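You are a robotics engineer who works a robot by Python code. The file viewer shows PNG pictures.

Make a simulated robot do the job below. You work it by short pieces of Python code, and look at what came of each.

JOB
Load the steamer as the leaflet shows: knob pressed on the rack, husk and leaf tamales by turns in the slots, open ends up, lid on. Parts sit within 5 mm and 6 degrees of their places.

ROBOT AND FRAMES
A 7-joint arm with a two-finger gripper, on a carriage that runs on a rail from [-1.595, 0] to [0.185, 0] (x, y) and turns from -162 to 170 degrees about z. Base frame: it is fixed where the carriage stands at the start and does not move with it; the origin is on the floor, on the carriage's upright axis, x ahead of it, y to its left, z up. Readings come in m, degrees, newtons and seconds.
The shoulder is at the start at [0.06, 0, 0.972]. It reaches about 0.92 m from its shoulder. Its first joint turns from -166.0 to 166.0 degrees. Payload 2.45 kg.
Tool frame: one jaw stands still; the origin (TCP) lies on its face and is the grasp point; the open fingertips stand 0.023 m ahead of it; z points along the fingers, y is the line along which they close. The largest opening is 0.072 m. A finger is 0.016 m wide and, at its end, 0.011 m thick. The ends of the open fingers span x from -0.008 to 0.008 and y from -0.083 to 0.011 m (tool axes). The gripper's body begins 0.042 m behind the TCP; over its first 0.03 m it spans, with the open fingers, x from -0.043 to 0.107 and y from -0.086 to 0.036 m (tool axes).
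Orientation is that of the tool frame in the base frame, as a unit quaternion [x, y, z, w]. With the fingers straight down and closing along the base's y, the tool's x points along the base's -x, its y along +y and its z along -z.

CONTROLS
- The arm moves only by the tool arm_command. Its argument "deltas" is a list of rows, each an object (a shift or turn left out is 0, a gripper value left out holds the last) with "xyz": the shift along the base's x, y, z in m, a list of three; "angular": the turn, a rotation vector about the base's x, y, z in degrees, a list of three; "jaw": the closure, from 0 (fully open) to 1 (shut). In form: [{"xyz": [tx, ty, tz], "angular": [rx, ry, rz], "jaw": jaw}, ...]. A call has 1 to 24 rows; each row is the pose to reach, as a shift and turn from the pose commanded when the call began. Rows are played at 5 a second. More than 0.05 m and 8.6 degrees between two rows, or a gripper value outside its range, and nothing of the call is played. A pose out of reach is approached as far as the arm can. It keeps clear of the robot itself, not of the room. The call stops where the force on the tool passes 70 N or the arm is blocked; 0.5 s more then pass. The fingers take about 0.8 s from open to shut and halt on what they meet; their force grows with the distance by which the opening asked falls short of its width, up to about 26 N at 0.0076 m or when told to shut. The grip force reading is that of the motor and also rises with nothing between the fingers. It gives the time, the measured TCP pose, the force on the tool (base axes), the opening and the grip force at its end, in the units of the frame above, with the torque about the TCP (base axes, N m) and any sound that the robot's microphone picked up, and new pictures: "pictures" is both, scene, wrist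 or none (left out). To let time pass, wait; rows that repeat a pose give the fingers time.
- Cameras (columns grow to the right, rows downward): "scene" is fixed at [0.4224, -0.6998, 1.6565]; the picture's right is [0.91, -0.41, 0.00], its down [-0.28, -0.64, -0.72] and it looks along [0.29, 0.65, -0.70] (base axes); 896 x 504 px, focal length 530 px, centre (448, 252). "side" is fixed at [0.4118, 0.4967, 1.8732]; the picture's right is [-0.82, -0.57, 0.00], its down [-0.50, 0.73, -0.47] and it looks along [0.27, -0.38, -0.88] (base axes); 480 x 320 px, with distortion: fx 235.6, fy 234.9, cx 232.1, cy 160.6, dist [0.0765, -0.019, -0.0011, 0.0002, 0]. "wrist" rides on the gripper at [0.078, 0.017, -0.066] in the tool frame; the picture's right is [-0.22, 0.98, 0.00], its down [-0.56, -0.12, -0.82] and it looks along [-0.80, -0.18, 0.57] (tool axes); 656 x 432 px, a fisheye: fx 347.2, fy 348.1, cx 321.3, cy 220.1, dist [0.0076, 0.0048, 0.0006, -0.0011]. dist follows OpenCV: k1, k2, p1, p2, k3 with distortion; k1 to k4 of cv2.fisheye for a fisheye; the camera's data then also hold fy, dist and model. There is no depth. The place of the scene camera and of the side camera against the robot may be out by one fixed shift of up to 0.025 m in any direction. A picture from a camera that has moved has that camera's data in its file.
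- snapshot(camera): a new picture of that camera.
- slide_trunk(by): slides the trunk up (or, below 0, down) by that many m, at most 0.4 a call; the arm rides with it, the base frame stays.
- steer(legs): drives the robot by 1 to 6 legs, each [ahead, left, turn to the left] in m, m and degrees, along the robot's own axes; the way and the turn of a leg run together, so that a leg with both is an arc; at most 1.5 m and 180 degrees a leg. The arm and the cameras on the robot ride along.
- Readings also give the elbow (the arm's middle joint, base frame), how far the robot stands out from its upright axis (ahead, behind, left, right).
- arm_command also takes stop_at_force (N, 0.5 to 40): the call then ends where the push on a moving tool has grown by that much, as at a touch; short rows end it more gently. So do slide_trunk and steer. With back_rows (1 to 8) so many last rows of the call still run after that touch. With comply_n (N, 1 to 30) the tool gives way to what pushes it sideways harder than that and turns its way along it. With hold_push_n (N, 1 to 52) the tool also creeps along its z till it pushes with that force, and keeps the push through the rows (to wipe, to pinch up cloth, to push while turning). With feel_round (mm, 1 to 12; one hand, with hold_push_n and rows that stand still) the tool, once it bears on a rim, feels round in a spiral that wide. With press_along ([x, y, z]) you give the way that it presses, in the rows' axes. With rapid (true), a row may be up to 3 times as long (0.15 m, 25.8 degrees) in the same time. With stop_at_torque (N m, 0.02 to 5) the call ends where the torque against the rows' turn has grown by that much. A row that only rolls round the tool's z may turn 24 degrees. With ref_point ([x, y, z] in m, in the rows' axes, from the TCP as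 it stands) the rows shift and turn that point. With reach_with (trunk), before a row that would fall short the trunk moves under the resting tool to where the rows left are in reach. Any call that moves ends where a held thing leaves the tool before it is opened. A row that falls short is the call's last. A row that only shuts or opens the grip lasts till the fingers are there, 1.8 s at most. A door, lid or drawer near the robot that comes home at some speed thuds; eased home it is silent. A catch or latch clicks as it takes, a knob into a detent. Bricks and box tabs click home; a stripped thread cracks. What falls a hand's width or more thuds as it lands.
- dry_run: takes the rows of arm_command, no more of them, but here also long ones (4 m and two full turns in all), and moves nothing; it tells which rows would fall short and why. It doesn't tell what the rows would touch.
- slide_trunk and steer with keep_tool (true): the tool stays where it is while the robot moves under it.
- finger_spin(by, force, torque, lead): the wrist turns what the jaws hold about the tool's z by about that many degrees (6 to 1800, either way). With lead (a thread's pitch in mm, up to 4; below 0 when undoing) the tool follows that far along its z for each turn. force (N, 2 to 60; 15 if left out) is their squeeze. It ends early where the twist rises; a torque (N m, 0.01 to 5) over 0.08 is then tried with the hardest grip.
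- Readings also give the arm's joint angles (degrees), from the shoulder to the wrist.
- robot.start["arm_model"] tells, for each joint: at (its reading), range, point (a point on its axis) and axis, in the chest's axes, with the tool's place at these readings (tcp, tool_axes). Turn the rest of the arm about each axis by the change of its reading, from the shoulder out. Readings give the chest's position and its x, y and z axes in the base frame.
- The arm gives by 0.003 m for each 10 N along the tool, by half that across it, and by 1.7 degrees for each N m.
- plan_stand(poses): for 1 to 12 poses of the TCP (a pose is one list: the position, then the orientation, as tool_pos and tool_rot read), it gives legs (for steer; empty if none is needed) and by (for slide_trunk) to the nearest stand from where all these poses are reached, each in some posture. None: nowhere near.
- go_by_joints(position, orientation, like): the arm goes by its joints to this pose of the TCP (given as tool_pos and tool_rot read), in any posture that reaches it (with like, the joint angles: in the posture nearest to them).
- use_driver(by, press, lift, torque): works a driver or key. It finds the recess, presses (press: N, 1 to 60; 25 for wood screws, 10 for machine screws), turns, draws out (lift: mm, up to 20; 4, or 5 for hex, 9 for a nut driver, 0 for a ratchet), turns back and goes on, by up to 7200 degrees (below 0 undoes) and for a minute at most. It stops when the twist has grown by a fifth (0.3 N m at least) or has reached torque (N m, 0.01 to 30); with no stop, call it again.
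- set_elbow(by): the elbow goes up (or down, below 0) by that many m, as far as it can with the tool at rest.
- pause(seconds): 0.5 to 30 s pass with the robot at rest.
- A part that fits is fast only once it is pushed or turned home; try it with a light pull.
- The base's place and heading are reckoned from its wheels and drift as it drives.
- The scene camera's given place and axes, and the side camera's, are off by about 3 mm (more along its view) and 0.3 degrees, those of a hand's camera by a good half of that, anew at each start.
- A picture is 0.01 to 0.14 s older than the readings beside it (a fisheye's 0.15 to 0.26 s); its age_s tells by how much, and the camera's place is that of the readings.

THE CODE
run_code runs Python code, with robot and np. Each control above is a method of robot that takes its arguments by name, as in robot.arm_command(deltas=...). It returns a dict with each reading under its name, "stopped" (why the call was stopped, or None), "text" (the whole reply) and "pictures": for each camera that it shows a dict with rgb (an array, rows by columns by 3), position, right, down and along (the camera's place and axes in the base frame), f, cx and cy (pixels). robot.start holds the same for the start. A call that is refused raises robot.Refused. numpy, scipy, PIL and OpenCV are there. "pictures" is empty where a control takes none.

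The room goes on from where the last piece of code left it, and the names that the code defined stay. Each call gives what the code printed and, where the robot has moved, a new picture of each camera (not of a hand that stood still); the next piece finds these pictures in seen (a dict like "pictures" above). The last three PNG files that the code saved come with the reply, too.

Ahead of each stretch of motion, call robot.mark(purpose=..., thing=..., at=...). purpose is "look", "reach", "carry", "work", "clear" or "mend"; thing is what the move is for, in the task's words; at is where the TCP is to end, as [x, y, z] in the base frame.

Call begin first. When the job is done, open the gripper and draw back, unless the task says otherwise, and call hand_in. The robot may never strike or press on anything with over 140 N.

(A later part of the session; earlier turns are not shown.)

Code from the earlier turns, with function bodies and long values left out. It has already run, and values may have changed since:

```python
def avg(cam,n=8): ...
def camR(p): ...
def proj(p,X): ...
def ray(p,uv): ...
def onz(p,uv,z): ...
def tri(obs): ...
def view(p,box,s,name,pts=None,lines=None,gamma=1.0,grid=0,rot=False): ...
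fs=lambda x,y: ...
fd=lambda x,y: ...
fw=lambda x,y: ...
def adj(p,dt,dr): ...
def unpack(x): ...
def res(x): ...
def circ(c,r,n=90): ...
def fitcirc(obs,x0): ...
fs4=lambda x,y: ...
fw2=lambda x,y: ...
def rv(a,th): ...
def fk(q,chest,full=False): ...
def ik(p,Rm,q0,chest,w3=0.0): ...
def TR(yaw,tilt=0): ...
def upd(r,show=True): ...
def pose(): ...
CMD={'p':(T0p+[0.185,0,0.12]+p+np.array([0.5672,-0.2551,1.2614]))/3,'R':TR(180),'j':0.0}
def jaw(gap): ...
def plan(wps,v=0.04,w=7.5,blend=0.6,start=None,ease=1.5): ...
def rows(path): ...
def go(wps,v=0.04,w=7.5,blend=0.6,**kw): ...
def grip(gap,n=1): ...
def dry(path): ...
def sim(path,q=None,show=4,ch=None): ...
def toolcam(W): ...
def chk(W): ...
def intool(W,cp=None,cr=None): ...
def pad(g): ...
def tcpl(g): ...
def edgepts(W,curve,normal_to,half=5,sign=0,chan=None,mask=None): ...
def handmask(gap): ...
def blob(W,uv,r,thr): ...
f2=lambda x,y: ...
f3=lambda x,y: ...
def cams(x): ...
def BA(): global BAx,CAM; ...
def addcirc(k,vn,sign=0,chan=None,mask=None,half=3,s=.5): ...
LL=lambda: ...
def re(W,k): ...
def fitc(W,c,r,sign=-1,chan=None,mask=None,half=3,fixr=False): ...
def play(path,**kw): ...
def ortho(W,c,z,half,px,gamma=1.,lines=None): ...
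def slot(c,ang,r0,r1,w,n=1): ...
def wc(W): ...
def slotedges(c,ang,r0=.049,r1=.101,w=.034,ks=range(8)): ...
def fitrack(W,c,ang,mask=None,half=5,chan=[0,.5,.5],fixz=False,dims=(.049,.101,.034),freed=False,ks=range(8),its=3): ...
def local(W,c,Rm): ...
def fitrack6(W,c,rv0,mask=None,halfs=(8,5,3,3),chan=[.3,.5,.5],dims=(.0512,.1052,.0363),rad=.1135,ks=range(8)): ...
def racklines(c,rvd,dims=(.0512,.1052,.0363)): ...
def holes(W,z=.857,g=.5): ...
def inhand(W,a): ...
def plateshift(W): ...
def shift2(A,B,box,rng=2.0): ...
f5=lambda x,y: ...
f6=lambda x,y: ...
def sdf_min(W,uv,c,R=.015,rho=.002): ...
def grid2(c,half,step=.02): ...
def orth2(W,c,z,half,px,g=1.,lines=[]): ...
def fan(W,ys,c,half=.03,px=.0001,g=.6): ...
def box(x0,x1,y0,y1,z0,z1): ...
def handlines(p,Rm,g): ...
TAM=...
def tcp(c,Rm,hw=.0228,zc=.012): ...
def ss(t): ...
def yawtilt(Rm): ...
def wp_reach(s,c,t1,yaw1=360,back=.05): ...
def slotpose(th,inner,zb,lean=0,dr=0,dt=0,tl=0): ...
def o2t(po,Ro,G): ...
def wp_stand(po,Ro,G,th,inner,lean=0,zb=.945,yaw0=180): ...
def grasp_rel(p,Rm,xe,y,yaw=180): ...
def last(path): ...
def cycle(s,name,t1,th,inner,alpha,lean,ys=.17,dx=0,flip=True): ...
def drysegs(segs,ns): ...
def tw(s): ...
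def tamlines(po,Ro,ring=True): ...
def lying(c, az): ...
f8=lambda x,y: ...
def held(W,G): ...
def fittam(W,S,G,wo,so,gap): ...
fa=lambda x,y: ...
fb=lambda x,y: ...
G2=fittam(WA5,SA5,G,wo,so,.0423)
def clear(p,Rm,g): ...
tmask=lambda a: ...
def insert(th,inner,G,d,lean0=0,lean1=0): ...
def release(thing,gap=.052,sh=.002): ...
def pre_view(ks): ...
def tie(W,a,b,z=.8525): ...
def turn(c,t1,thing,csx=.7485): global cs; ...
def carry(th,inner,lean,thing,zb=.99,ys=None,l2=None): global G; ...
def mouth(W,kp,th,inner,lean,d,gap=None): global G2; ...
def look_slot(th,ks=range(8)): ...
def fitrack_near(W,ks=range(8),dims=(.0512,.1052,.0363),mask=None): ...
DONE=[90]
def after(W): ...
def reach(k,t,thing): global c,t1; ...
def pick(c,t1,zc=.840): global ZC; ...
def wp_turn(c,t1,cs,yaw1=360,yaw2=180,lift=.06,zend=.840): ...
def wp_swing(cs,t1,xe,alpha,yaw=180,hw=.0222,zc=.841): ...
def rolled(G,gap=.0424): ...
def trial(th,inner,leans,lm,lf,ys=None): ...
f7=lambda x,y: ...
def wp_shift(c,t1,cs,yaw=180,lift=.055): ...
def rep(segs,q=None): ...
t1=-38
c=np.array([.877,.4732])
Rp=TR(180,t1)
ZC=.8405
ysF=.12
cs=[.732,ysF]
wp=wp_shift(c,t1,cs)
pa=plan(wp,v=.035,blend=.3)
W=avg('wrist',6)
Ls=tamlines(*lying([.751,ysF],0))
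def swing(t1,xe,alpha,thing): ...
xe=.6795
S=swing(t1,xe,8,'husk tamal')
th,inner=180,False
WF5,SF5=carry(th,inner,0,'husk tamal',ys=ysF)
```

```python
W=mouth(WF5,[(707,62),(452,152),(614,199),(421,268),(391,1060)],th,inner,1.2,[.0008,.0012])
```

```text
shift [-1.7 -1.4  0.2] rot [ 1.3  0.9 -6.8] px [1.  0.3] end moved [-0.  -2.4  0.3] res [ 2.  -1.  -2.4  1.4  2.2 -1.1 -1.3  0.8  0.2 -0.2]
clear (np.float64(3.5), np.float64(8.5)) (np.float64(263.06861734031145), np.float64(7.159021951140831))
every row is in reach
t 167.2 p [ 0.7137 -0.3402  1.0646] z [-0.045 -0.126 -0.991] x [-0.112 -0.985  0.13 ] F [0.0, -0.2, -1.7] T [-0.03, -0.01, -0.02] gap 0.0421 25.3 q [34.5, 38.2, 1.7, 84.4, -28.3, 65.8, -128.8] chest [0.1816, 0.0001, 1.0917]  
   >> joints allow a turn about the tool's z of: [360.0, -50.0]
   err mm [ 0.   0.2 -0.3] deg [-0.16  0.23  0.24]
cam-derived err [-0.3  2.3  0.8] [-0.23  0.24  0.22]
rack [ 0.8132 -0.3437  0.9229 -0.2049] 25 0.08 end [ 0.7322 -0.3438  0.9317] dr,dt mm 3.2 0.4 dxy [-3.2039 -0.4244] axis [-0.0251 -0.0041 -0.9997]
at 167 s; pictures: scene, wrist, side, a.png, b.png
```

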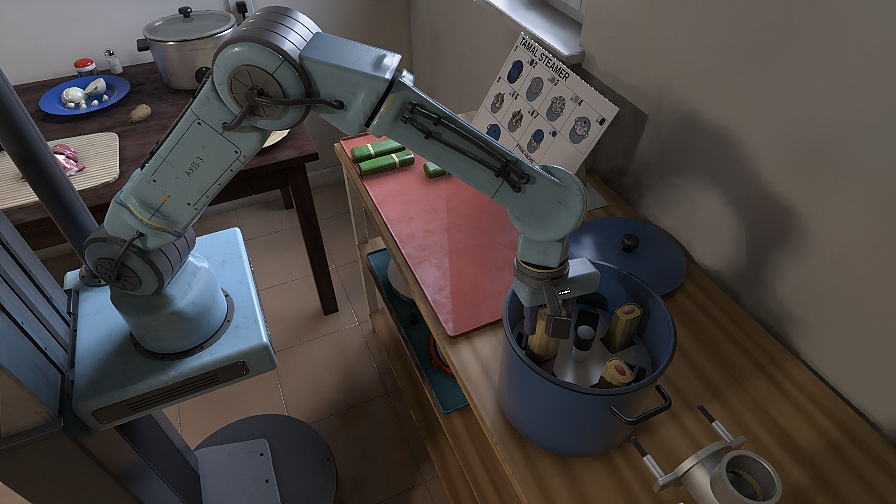

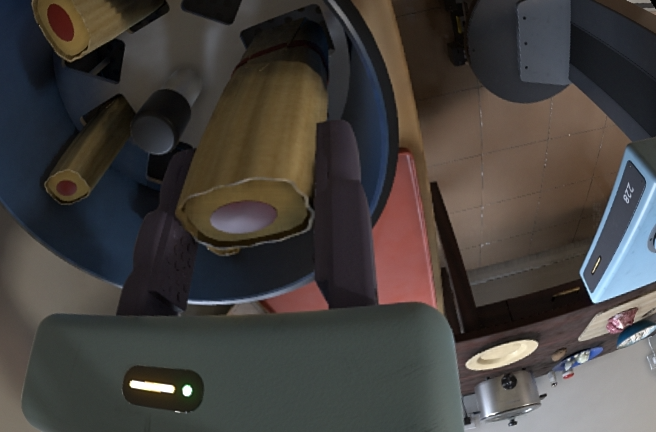

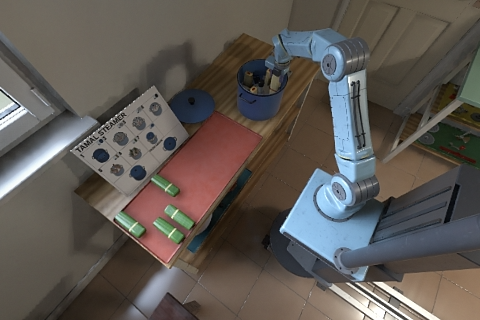

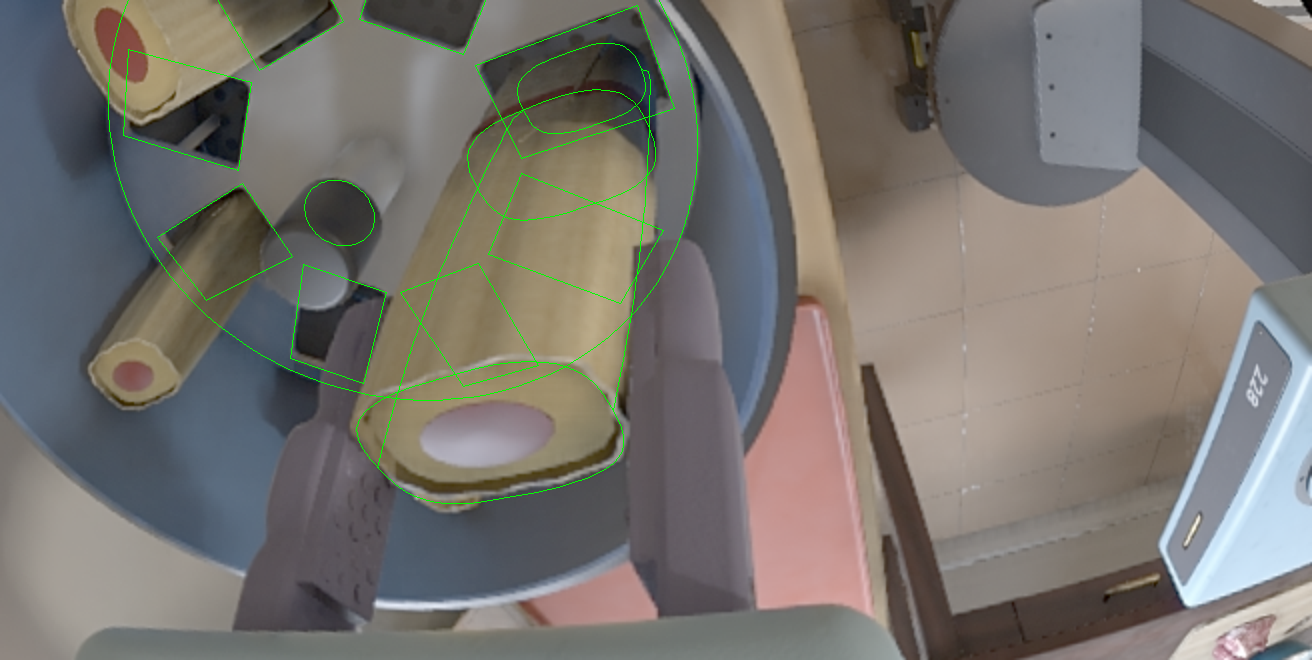

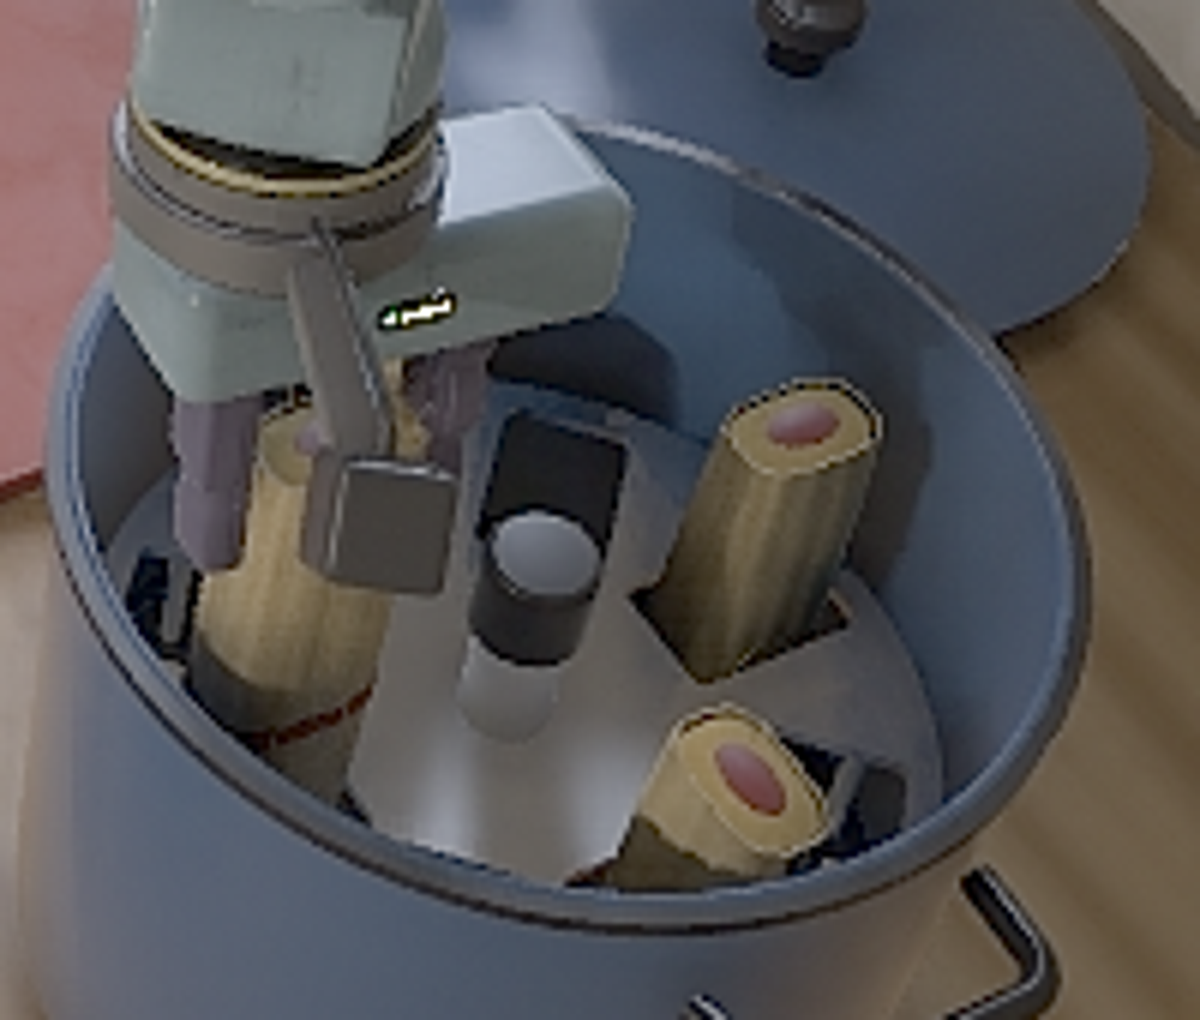

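```python
r=insert(th,inner,G2,[.0042,.0016],1.2,.5)
W=look_slot(th)
```

```text
t 171.3 p [ 0.7143 -0.339   0.9897] z [-0.027 -0.123 -0.992] x [-0.113 -0.986  0.125] F [-0.4, -0.1, 0.8] T [0.05, -0.01, 0.02] gap 0.0421 25.6 q [34.9, 43.6, 2.1, 88.6, -25.8, 53.4, -122.9] chest [0.1816, 0.0001, 1.0916] STOP stopped in row 18: the force on the tool changed by as much as was asked; the commanded pose now lies on the row's line, as far along as the tool got
   >> joints allow a turn about the tool's z of: [360.0, -70.0]
   >> stopped in row 18: the force on the tool changed by as much as was asked; the commanded pose now lies on the row's line, as far along as the tool got
cam-derived err [0.4 1.5 0.7] [-0.24 -0.04  0.24]
rack [ 0.8137 -0.3436  0.9238 -0.3542] 34 0.1 end [ 0.7364 -0.3442  0.8574] dr,dt mm -1.2 0.8 dxy [ 1.193  -0.7929] axis [-0.008  -0.0043 -1.    ]
at 171 s; pictures: scene, wrist, side, a.png, b.png
```

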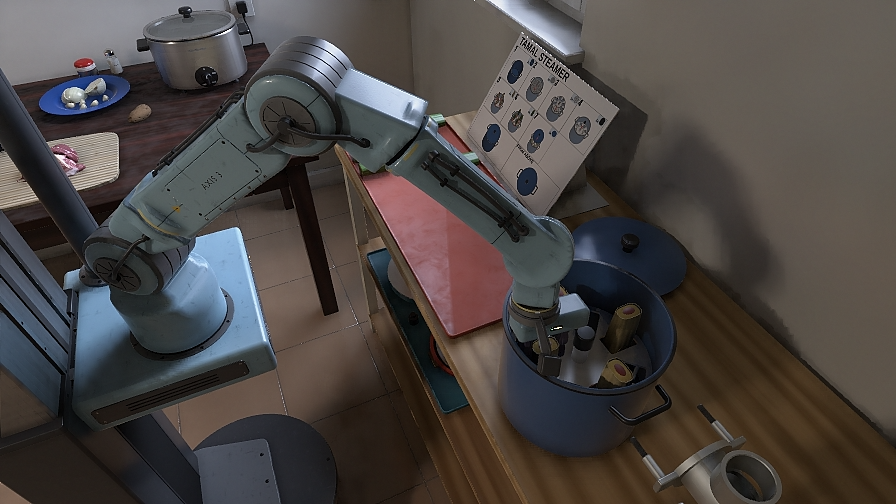

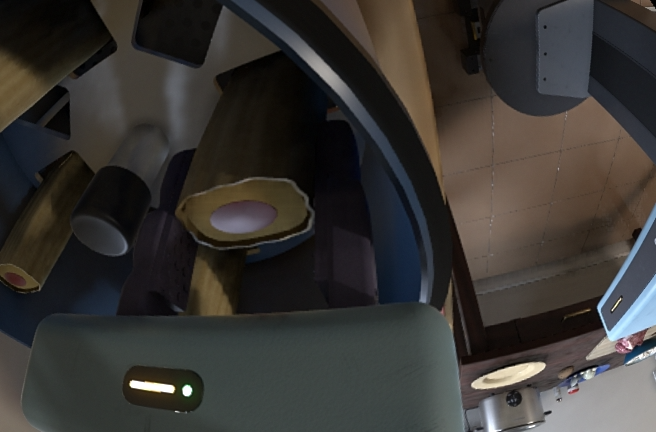

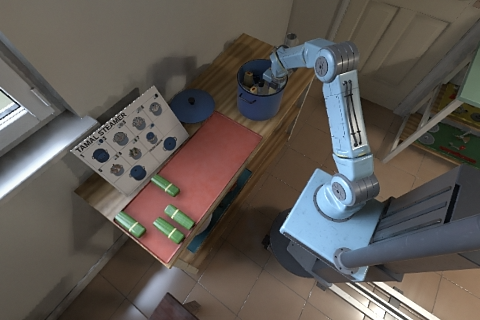

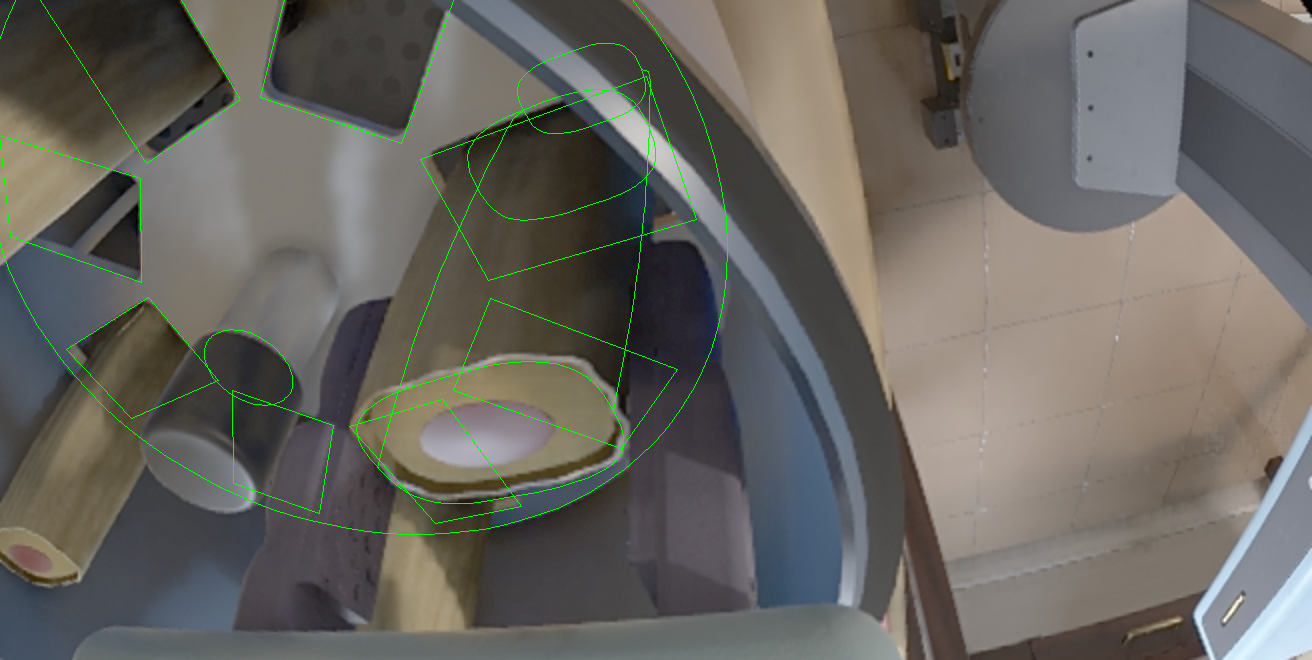

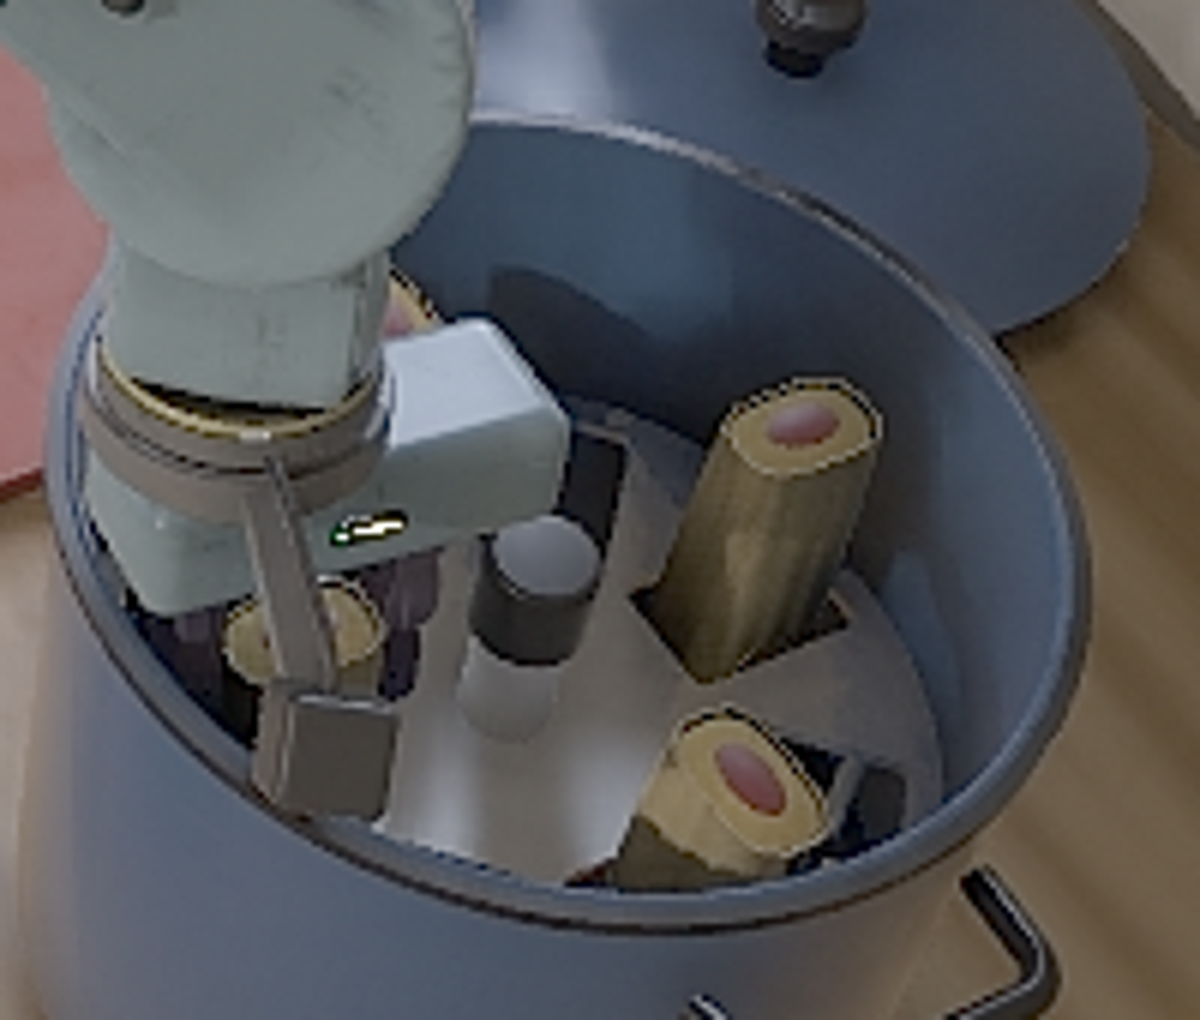

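```python
WF8=release('husk tamal',.05,.0015); DONE.append(180); after(WF8)
TAM['B']=(.8955,.3295)
WB1,S=reach('B',20,'leaf tamal')
```

```text
t 171.8 p [ 0.7142 -0.339   0.9897] z [-0.027 -0.123 -0.992] x [-0.113 -0.986  0.125] F [0.3, 0.4, 0.3] T [0.0, 0.01, 0.0] gap 0.0504 0.0 q [34.9, 43.6, 2.1, 88.6, -25.8, 53.4, -122.9] chest [0.1816, 0.0001, 1.0916]  
   >> joints allow a turn about the tool's z of: [360.0, -70.0]
   err mm [-0.7  1.  -0.1] deg [ 0.01 -0.13  0.31]
t 173.0 p [ 0.7119 -0.3389  1.0526] z [-0.027 -0.123 -0.992] x [-0.113 -0.986  0.125] F [-0.3, 0.1, 0.3] T [0.0, 0.04, 0.04] gap 0.0504 0.0 q [35.3, 38.5, 2.6, 86.3, -27.4, 62.1, -127.1] chest [0.1816, 0.0001, 1.0916]  
   >> joints allow a turn about the tool's z of: [360.0, -60.0]
   err mm [-1.5  0.9  0.4] deg [ 0.01 -0.13  0.31]
cam-derived err [0.6 2.3 1.3] [-0.22 -0.08  0.19]
20
t 177.4 p [0.8867 0.3029 0.8942] z [ 0.337 -0.002 -0.941] x [0.941 0.    0.337] F [-0.3, 0.5, -0.2] T [0.02, 0.01, -0.02] gap 0.0558 0.2 q [-18.1, 65.2, 19.8, 64.9, -54.8, 46.7, -137.7] chest [0.1817, 0.0002, 1.0916]  
   >> joints allow a turn about the tool's z of: [360.0, -40.0]
   err mm [-0.6  0.6 -0.4] deg [-0.11  0.3  -0.02]
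cam-derived err [ 0.2  3.  -0.9] [-0.19  0.22 -0.02]
at 177 s; pictures: scene, wrist, side, c.png, a.png, b.png
```

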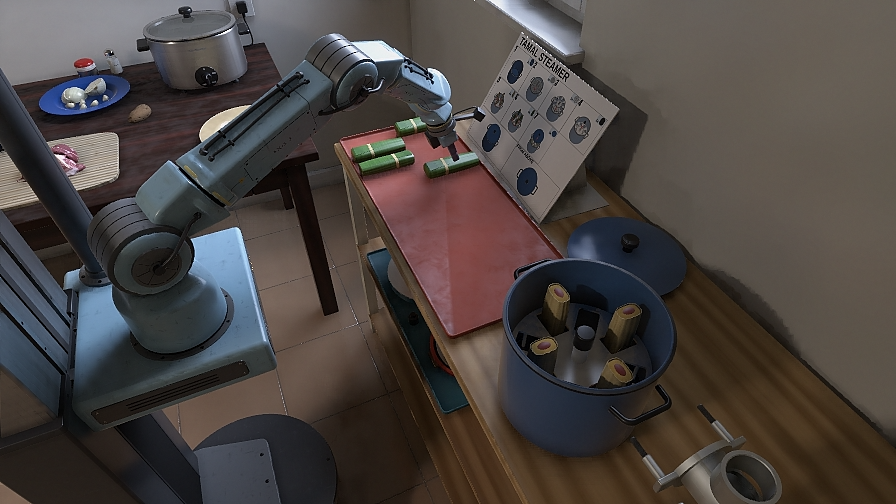

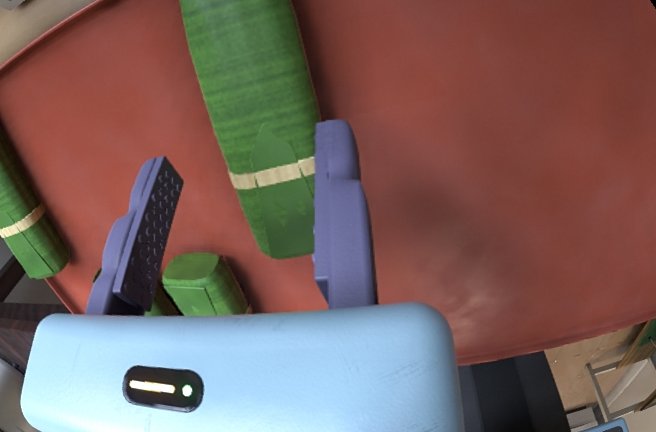

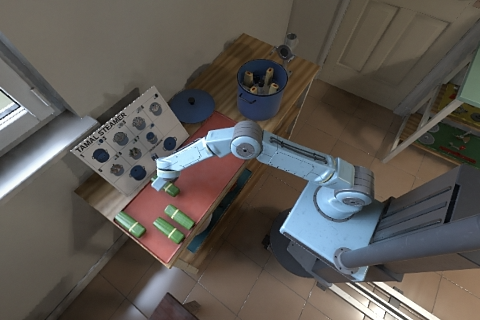

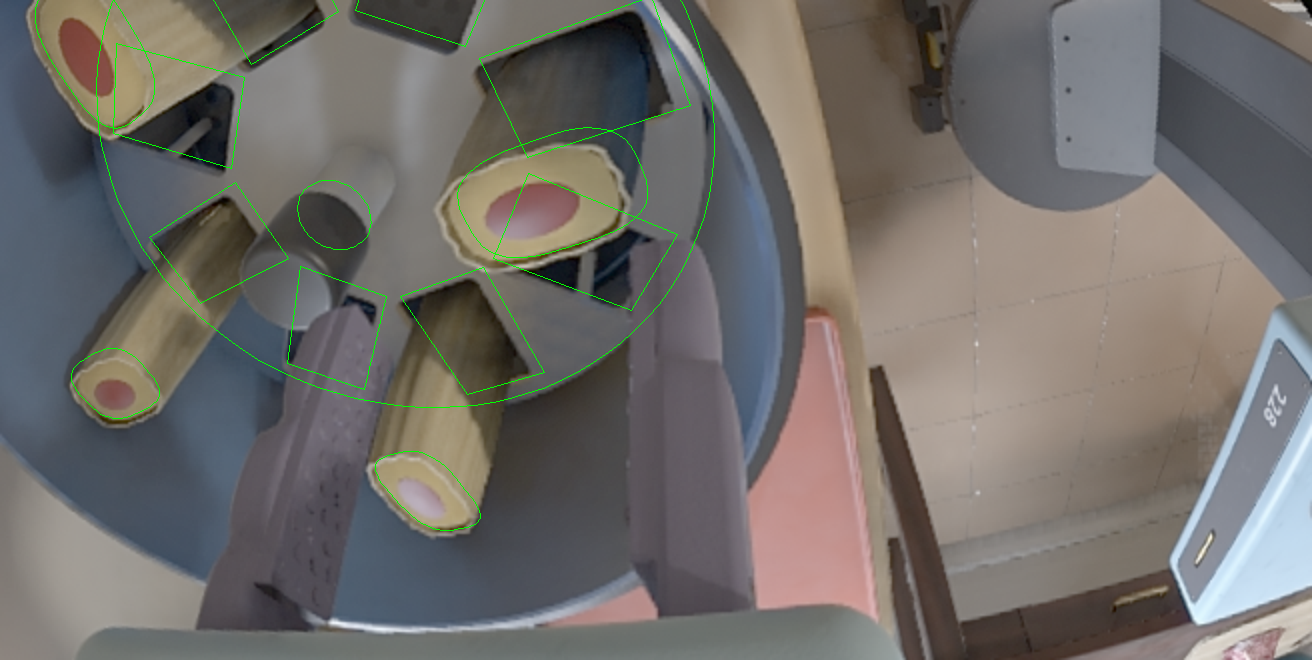

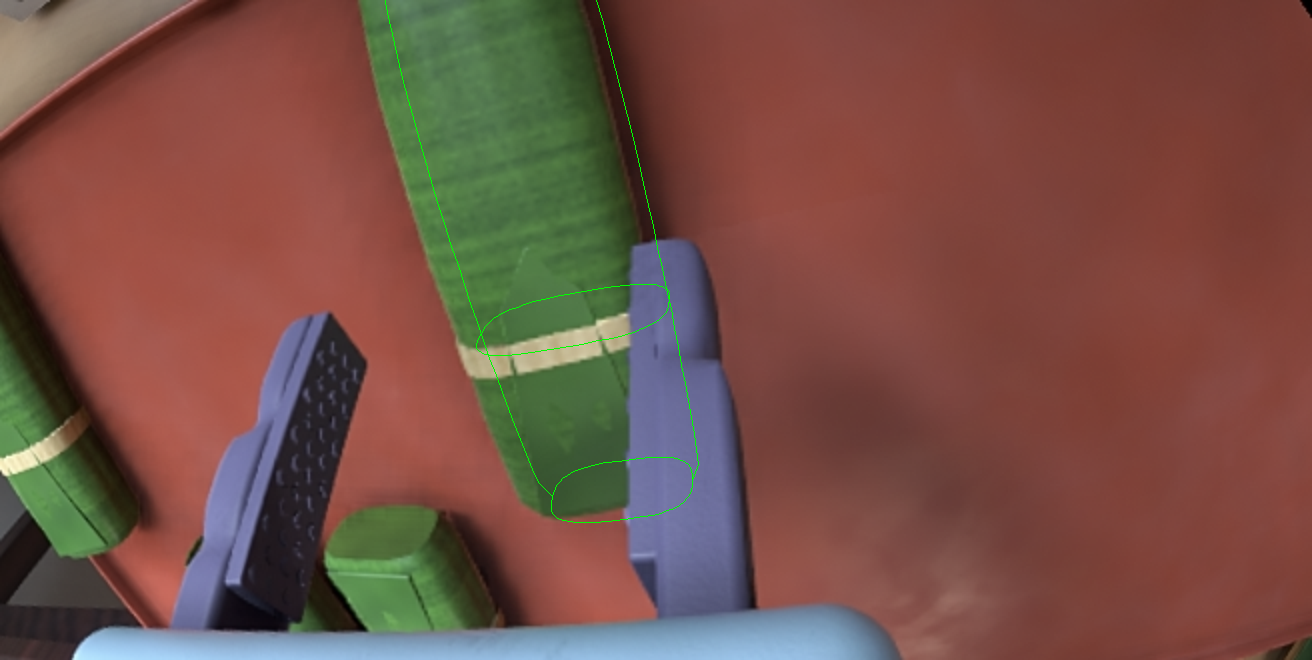

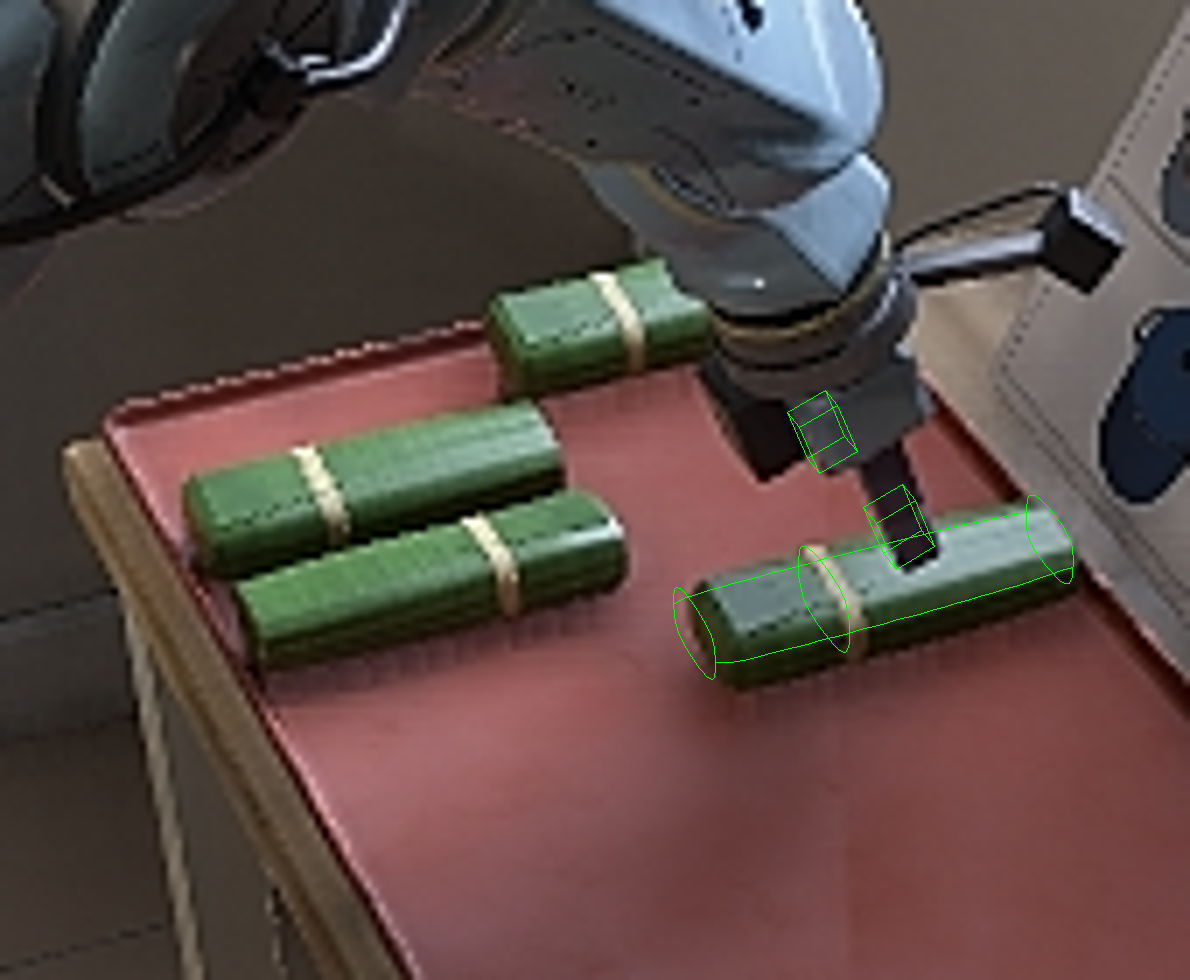

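```python
tB=tie(WB1,(512,359),(602,337))
c=np.array([tB[0]+.0215,tB[1]-.0008]); print(c); assert np.linalg.norm(c-TAM['B'])<.004
WB2=pick(c,t1)
WB3=turn(c,t1,'leaf tamal',.749)
```

```text
tie [0.8751 0.3305 0.8525] w 0.0209
[0.8966 0.3297]
t 178.7 p [0.892  0.3067 0.8509] z [ 0.341 -0.002 -0.94 ] x [0.94  0.    0.341] F [-0.4, 0.3, 0.3] T [-0.01, 0.01, 0.0] gap 0.0558 0.2 q [-19.1, 70.2, 18.9, 61.4, -55.2, 44.5, -136.3] chest [0.1816, 0.0001, 1.0916]  
   >> joints allow a turn about the tool's z of: [360.0, -40.0]
   err mm [-0.5  0.3 -0.4] deg [-0.11  0.08 -0.02]
t 179.7 p [0.8919 0.3071 0.8509] z [ 0.341 -0.002 -0.94 ] x [0.94  0.    0.341] F [-0.6, 0.1, 0.9] T [0.01, -0.02, 0.01] gap 0.0454 25.7 q [-19.1, 70.2, 18.9, 61.4, -55.2, 44.5, -136.3] chest [0.1816, 0.0001, 1.0916]  
   >> mean force: [0.2, 0.16, 0.15]
   >> joints allow a turn about the tool's z of: [360.0, -40.0]
   err mm [-0.6  0.7 -0.4] deg [-0.11  0.08 -0.02]
cam-derived err [0.4 2.1 0.2] [-0.12  0.21 -0.09]
24
t 185.0 p [ 0.7527 -0.0016  0.8522] z [-0.343  0.002 -0.939] x [-0.939 -0.     0.343] F [0.5, -0.3, -1.7] T [0.02, -0.03, -0.02] gap 0.0454 25.6 q [-7.1, 58.8, -11.7, 89.0, -4.8, 63.0, -26.9] chest [0.1816, 0.0001, 1.0916]  
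   >> joints allow a turn about the tool's z of: [290.0, -180.0]
   err mm [-0.4  0.6  0.1] deg [ 0.11  0.04 -0.02]
cam-derived err [-0.   1.4 -0.3] [ 0.15  0.09 -0.04]
at 185 s; pictures: scene, wrist, side, a.png, b.png
```

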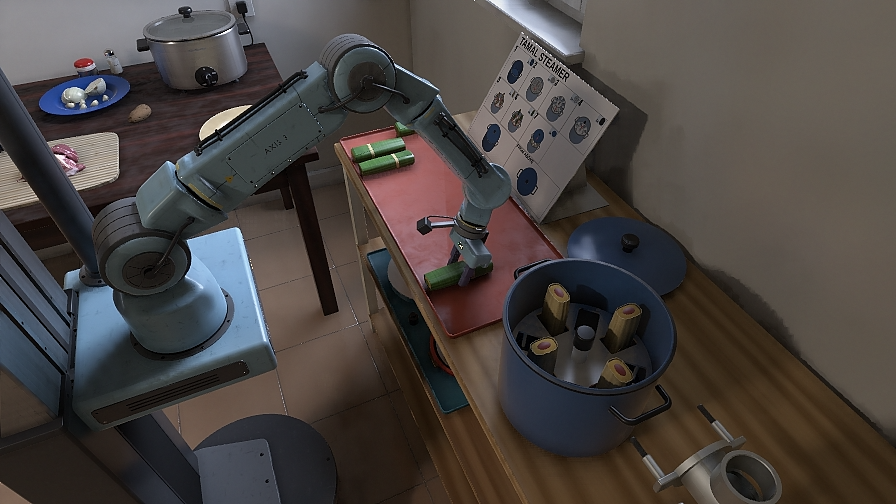

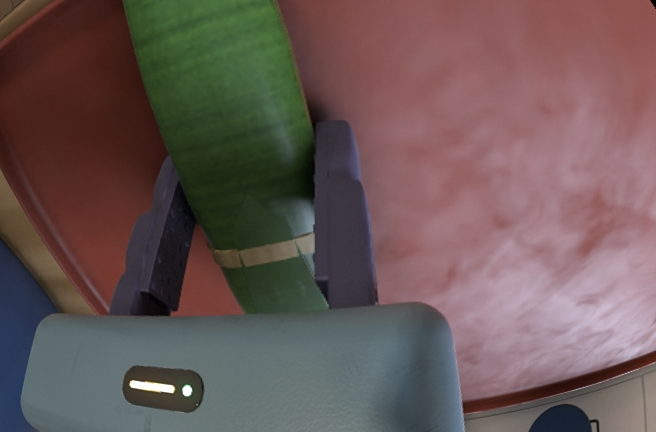

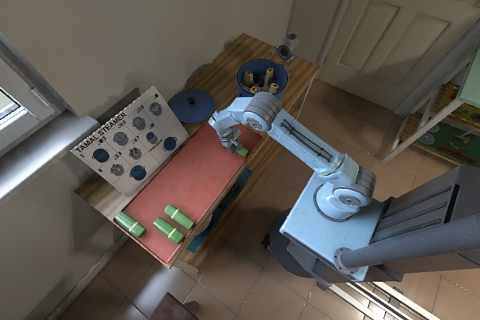

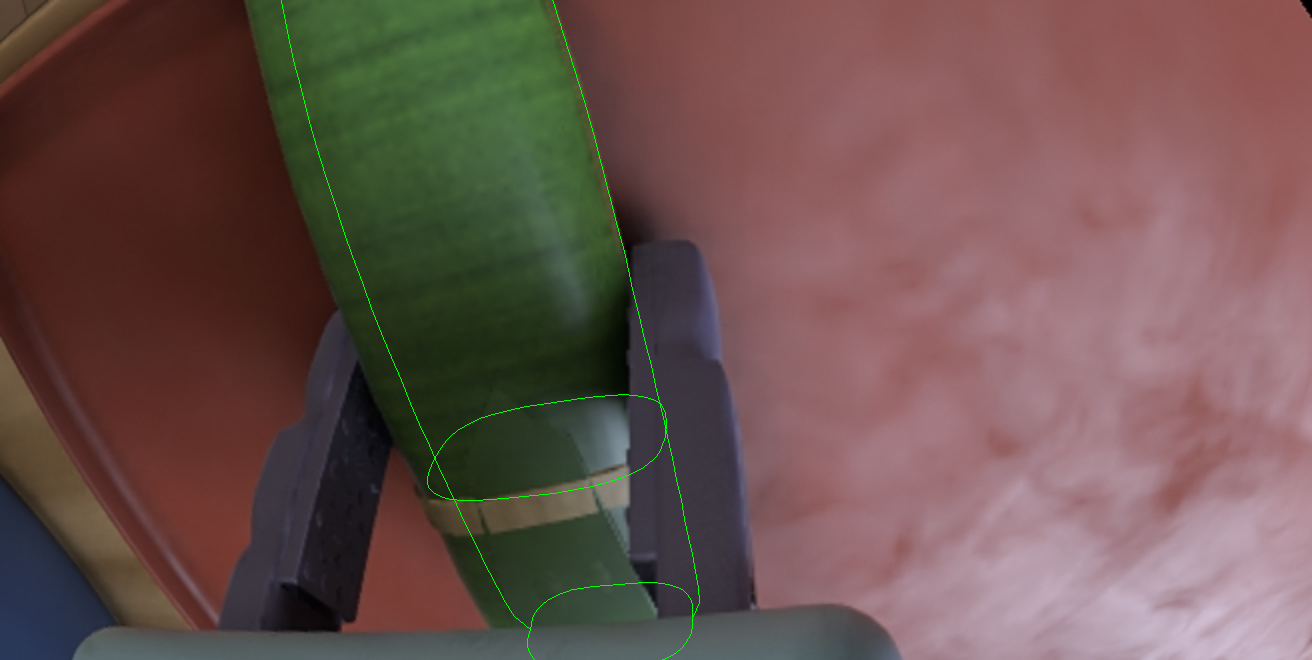

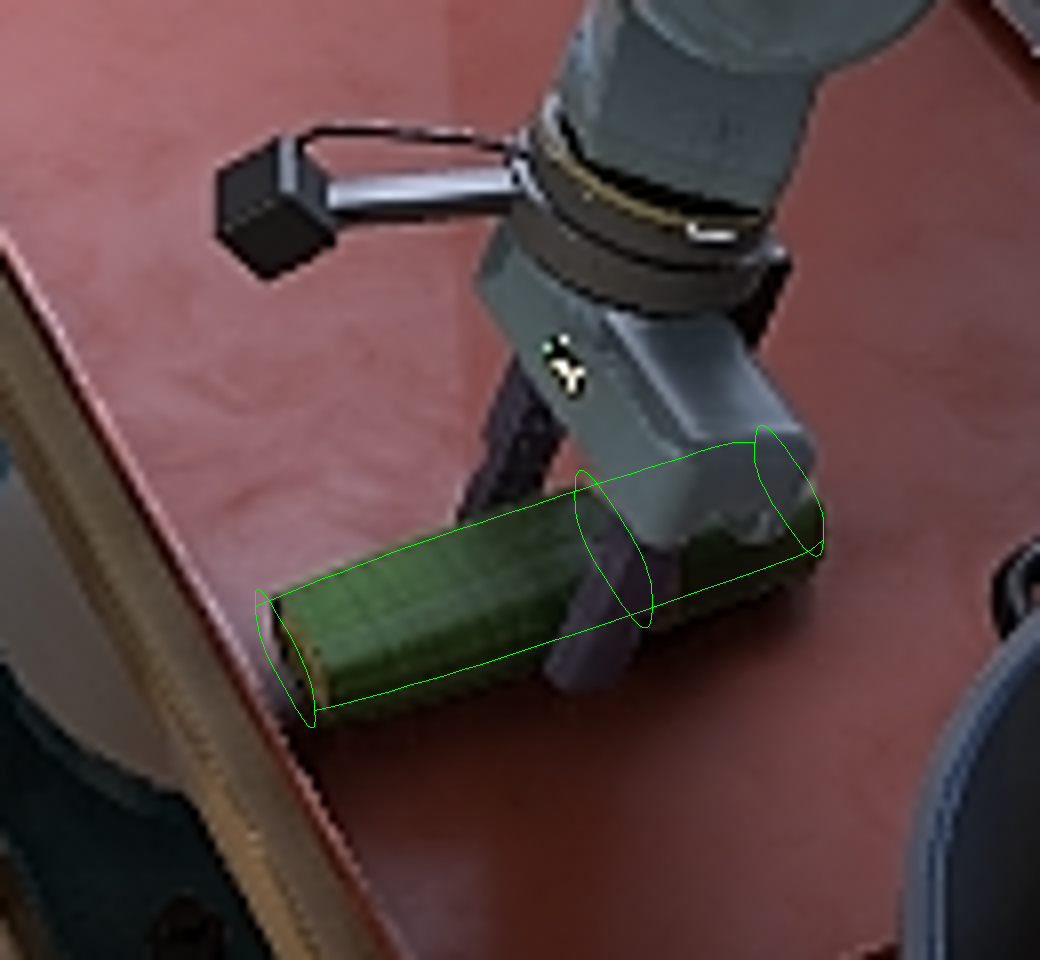

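```python
xe=.681; S=swing(t1,xe,5,'leaf tamal'); th,inner=315,True; trial(th,inner,(8,10,12),5,2)
```

```text
t 185.5 p [ 0.7528 -0.0015  0.8523] z [-0.341  0.004 -0.94 ] x [-0.94  -0.001  0.341] F [-0.5, 0.2, 0.5] T [-0.02, 0.02, -0.01] gap 0.0572 0.0 q [-7.1, 58.8, -11.7, 89.0, -4.8, 63.0, -26.9] chest [0.1816, 0.0001, 1.0916]  
   >> joints allow a turn about the tool's z of: [290.0, -180.0]
   err mm [-0.3  0.7  1. ] deg [ 0.23 -0.08 -0.04]
t 188.8 p [ 0.6895 -0.0041  0.8412] z [ 0.996 -0.004 -0.092] x [-0.092  0.002 -0.996] F [0.2, -0.2, 0.8] T [0.0, 0.01, 0.02] gap 0.0572 0.1 q [26.0, 80.8, 23.3, 135.6, 37.3, -143.1, 23.3] chest [0.1816, -0.0002, 1.0912]  
   >> joints allow a turn about the tool's z of: [230.0, -280.0]
   err mm [-2.5 -1.3 -0.1] deg [ 0.07  0.27 -0.25]
clear (np.float64(5.6), np.float64(7.3))
8 [77. 76. 74. 71. 66. 59. 49. 36. 31. 33. 36. 36. 33. 31.] -110.0 0.0 every row is in reach
10 [77. 77. 76. 73. 69. 62. 53. 43. 38. 38. 37. 36. 33. 31.] -106.0 0.0 every row is in reach
12 [78. 78. 77. 75. 71. 65. 57. 48. 44. 42. 38. 36. 33. 31.] -103.0 0.0 every row is in reach
at 189 s; pictures: scene, wrist, side, b.png
```

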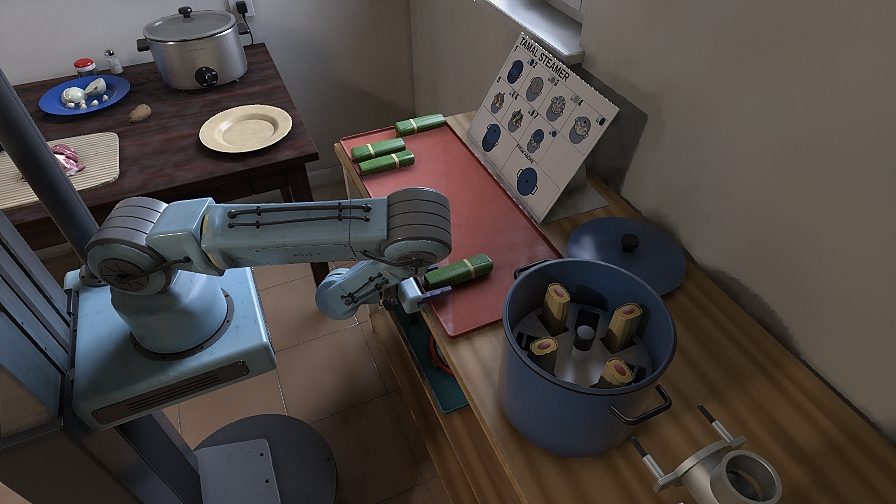

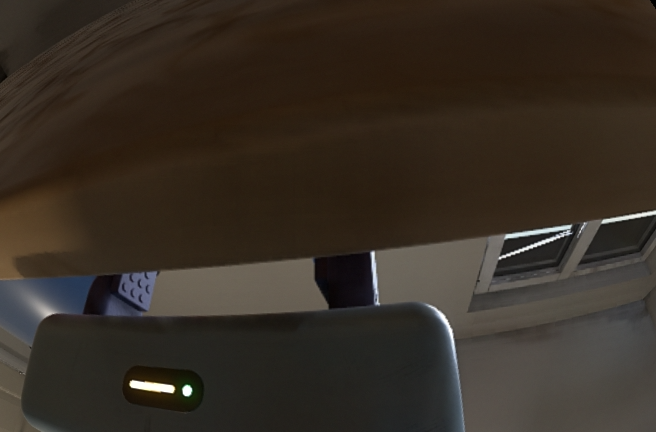

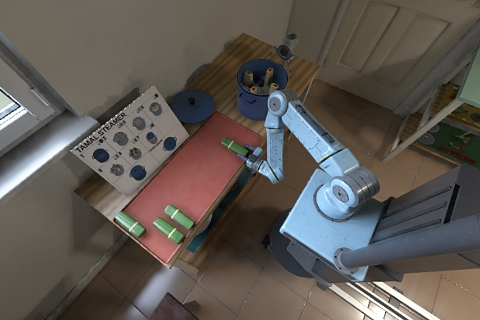

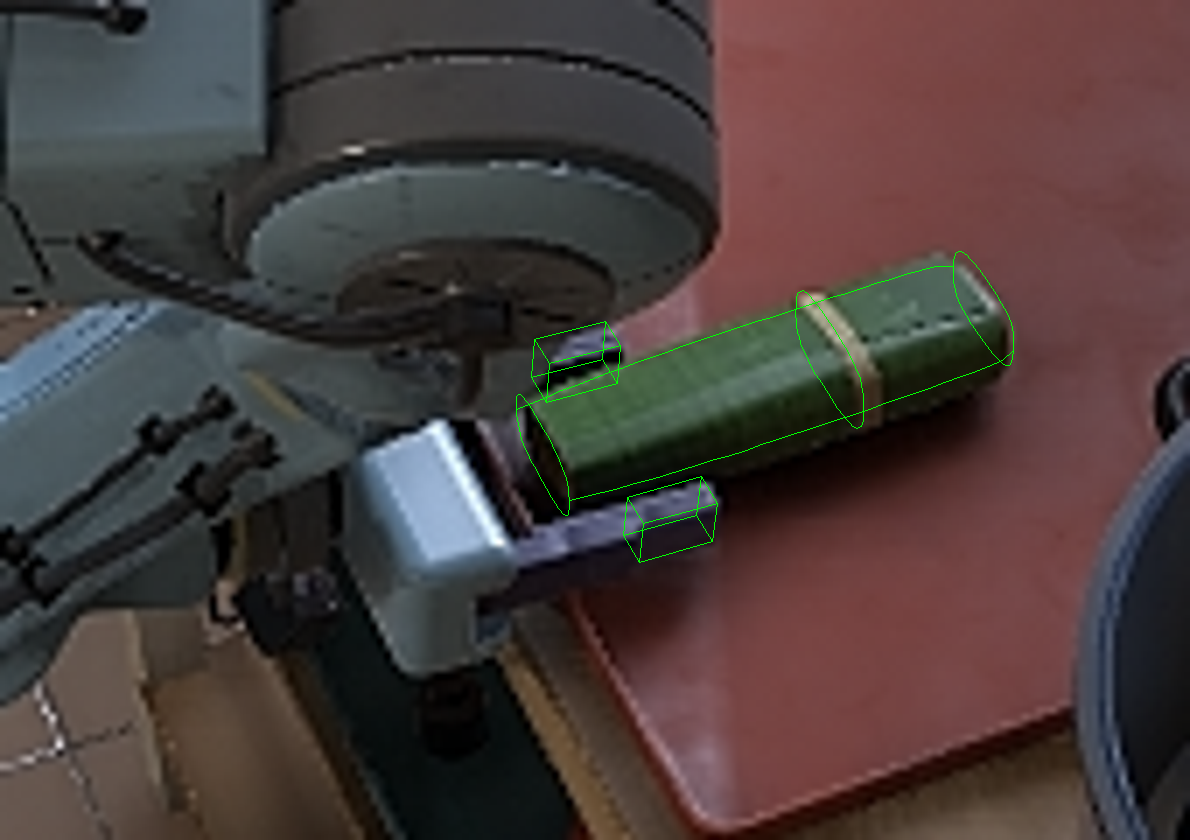

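```python
W,S=carry(th,inner,10,'leaf tamal',zb=1.0,l2=7.5)
```

```text
t 189.9 p [ 0.6917 -0.0022  0.8409] z [ 0.996 -0.004 -0.092] x [-0.092  0.002 -0.996] F [0.0, -0.2, -1.0] T [0.02, -0.01, 0.03] gap 0.0424 25.8 q [26.0, 80.7, 23.2, 135.4, 37.1, -142.9, 23.3] chest [0.1816, 0.0001, 1.0913]  
   >> mean force: [-0.05, -0.36, -0.02]
   >> joints allow a turn about the tool's z of: [230.0, -280.0]
   err mm [-0.3  0.6 -0.4] deg [ 0.07  0.27 -0.25]
23
t 195.0 p [ 0.8406 -0.3735  1.1288] z [ 0.028 -0.157 -0.987] x [-0.711 -0.697  0.091] F [0.0, -0.8, -2.1] T [0.03, 0.02, 0.01] gap 0.0424 25.5 q [27.9, 56.9, -8.1, 35.3, -30.0, 98.3, -106.7] chest [0.1817, 0.0, 1.0913]  
   >> joints allow a turn about the tool's z of: [300.0, -70.0]
   err mm [-0.3 -1.4 -0.2] deg [-0.18  0.16  0.11]
cam-derived err [-0.5  1.6 -0.1] [-0.1   0.07  0.13]
at 195 s; pictures: scene, wrist, side, a.png, b.png
```

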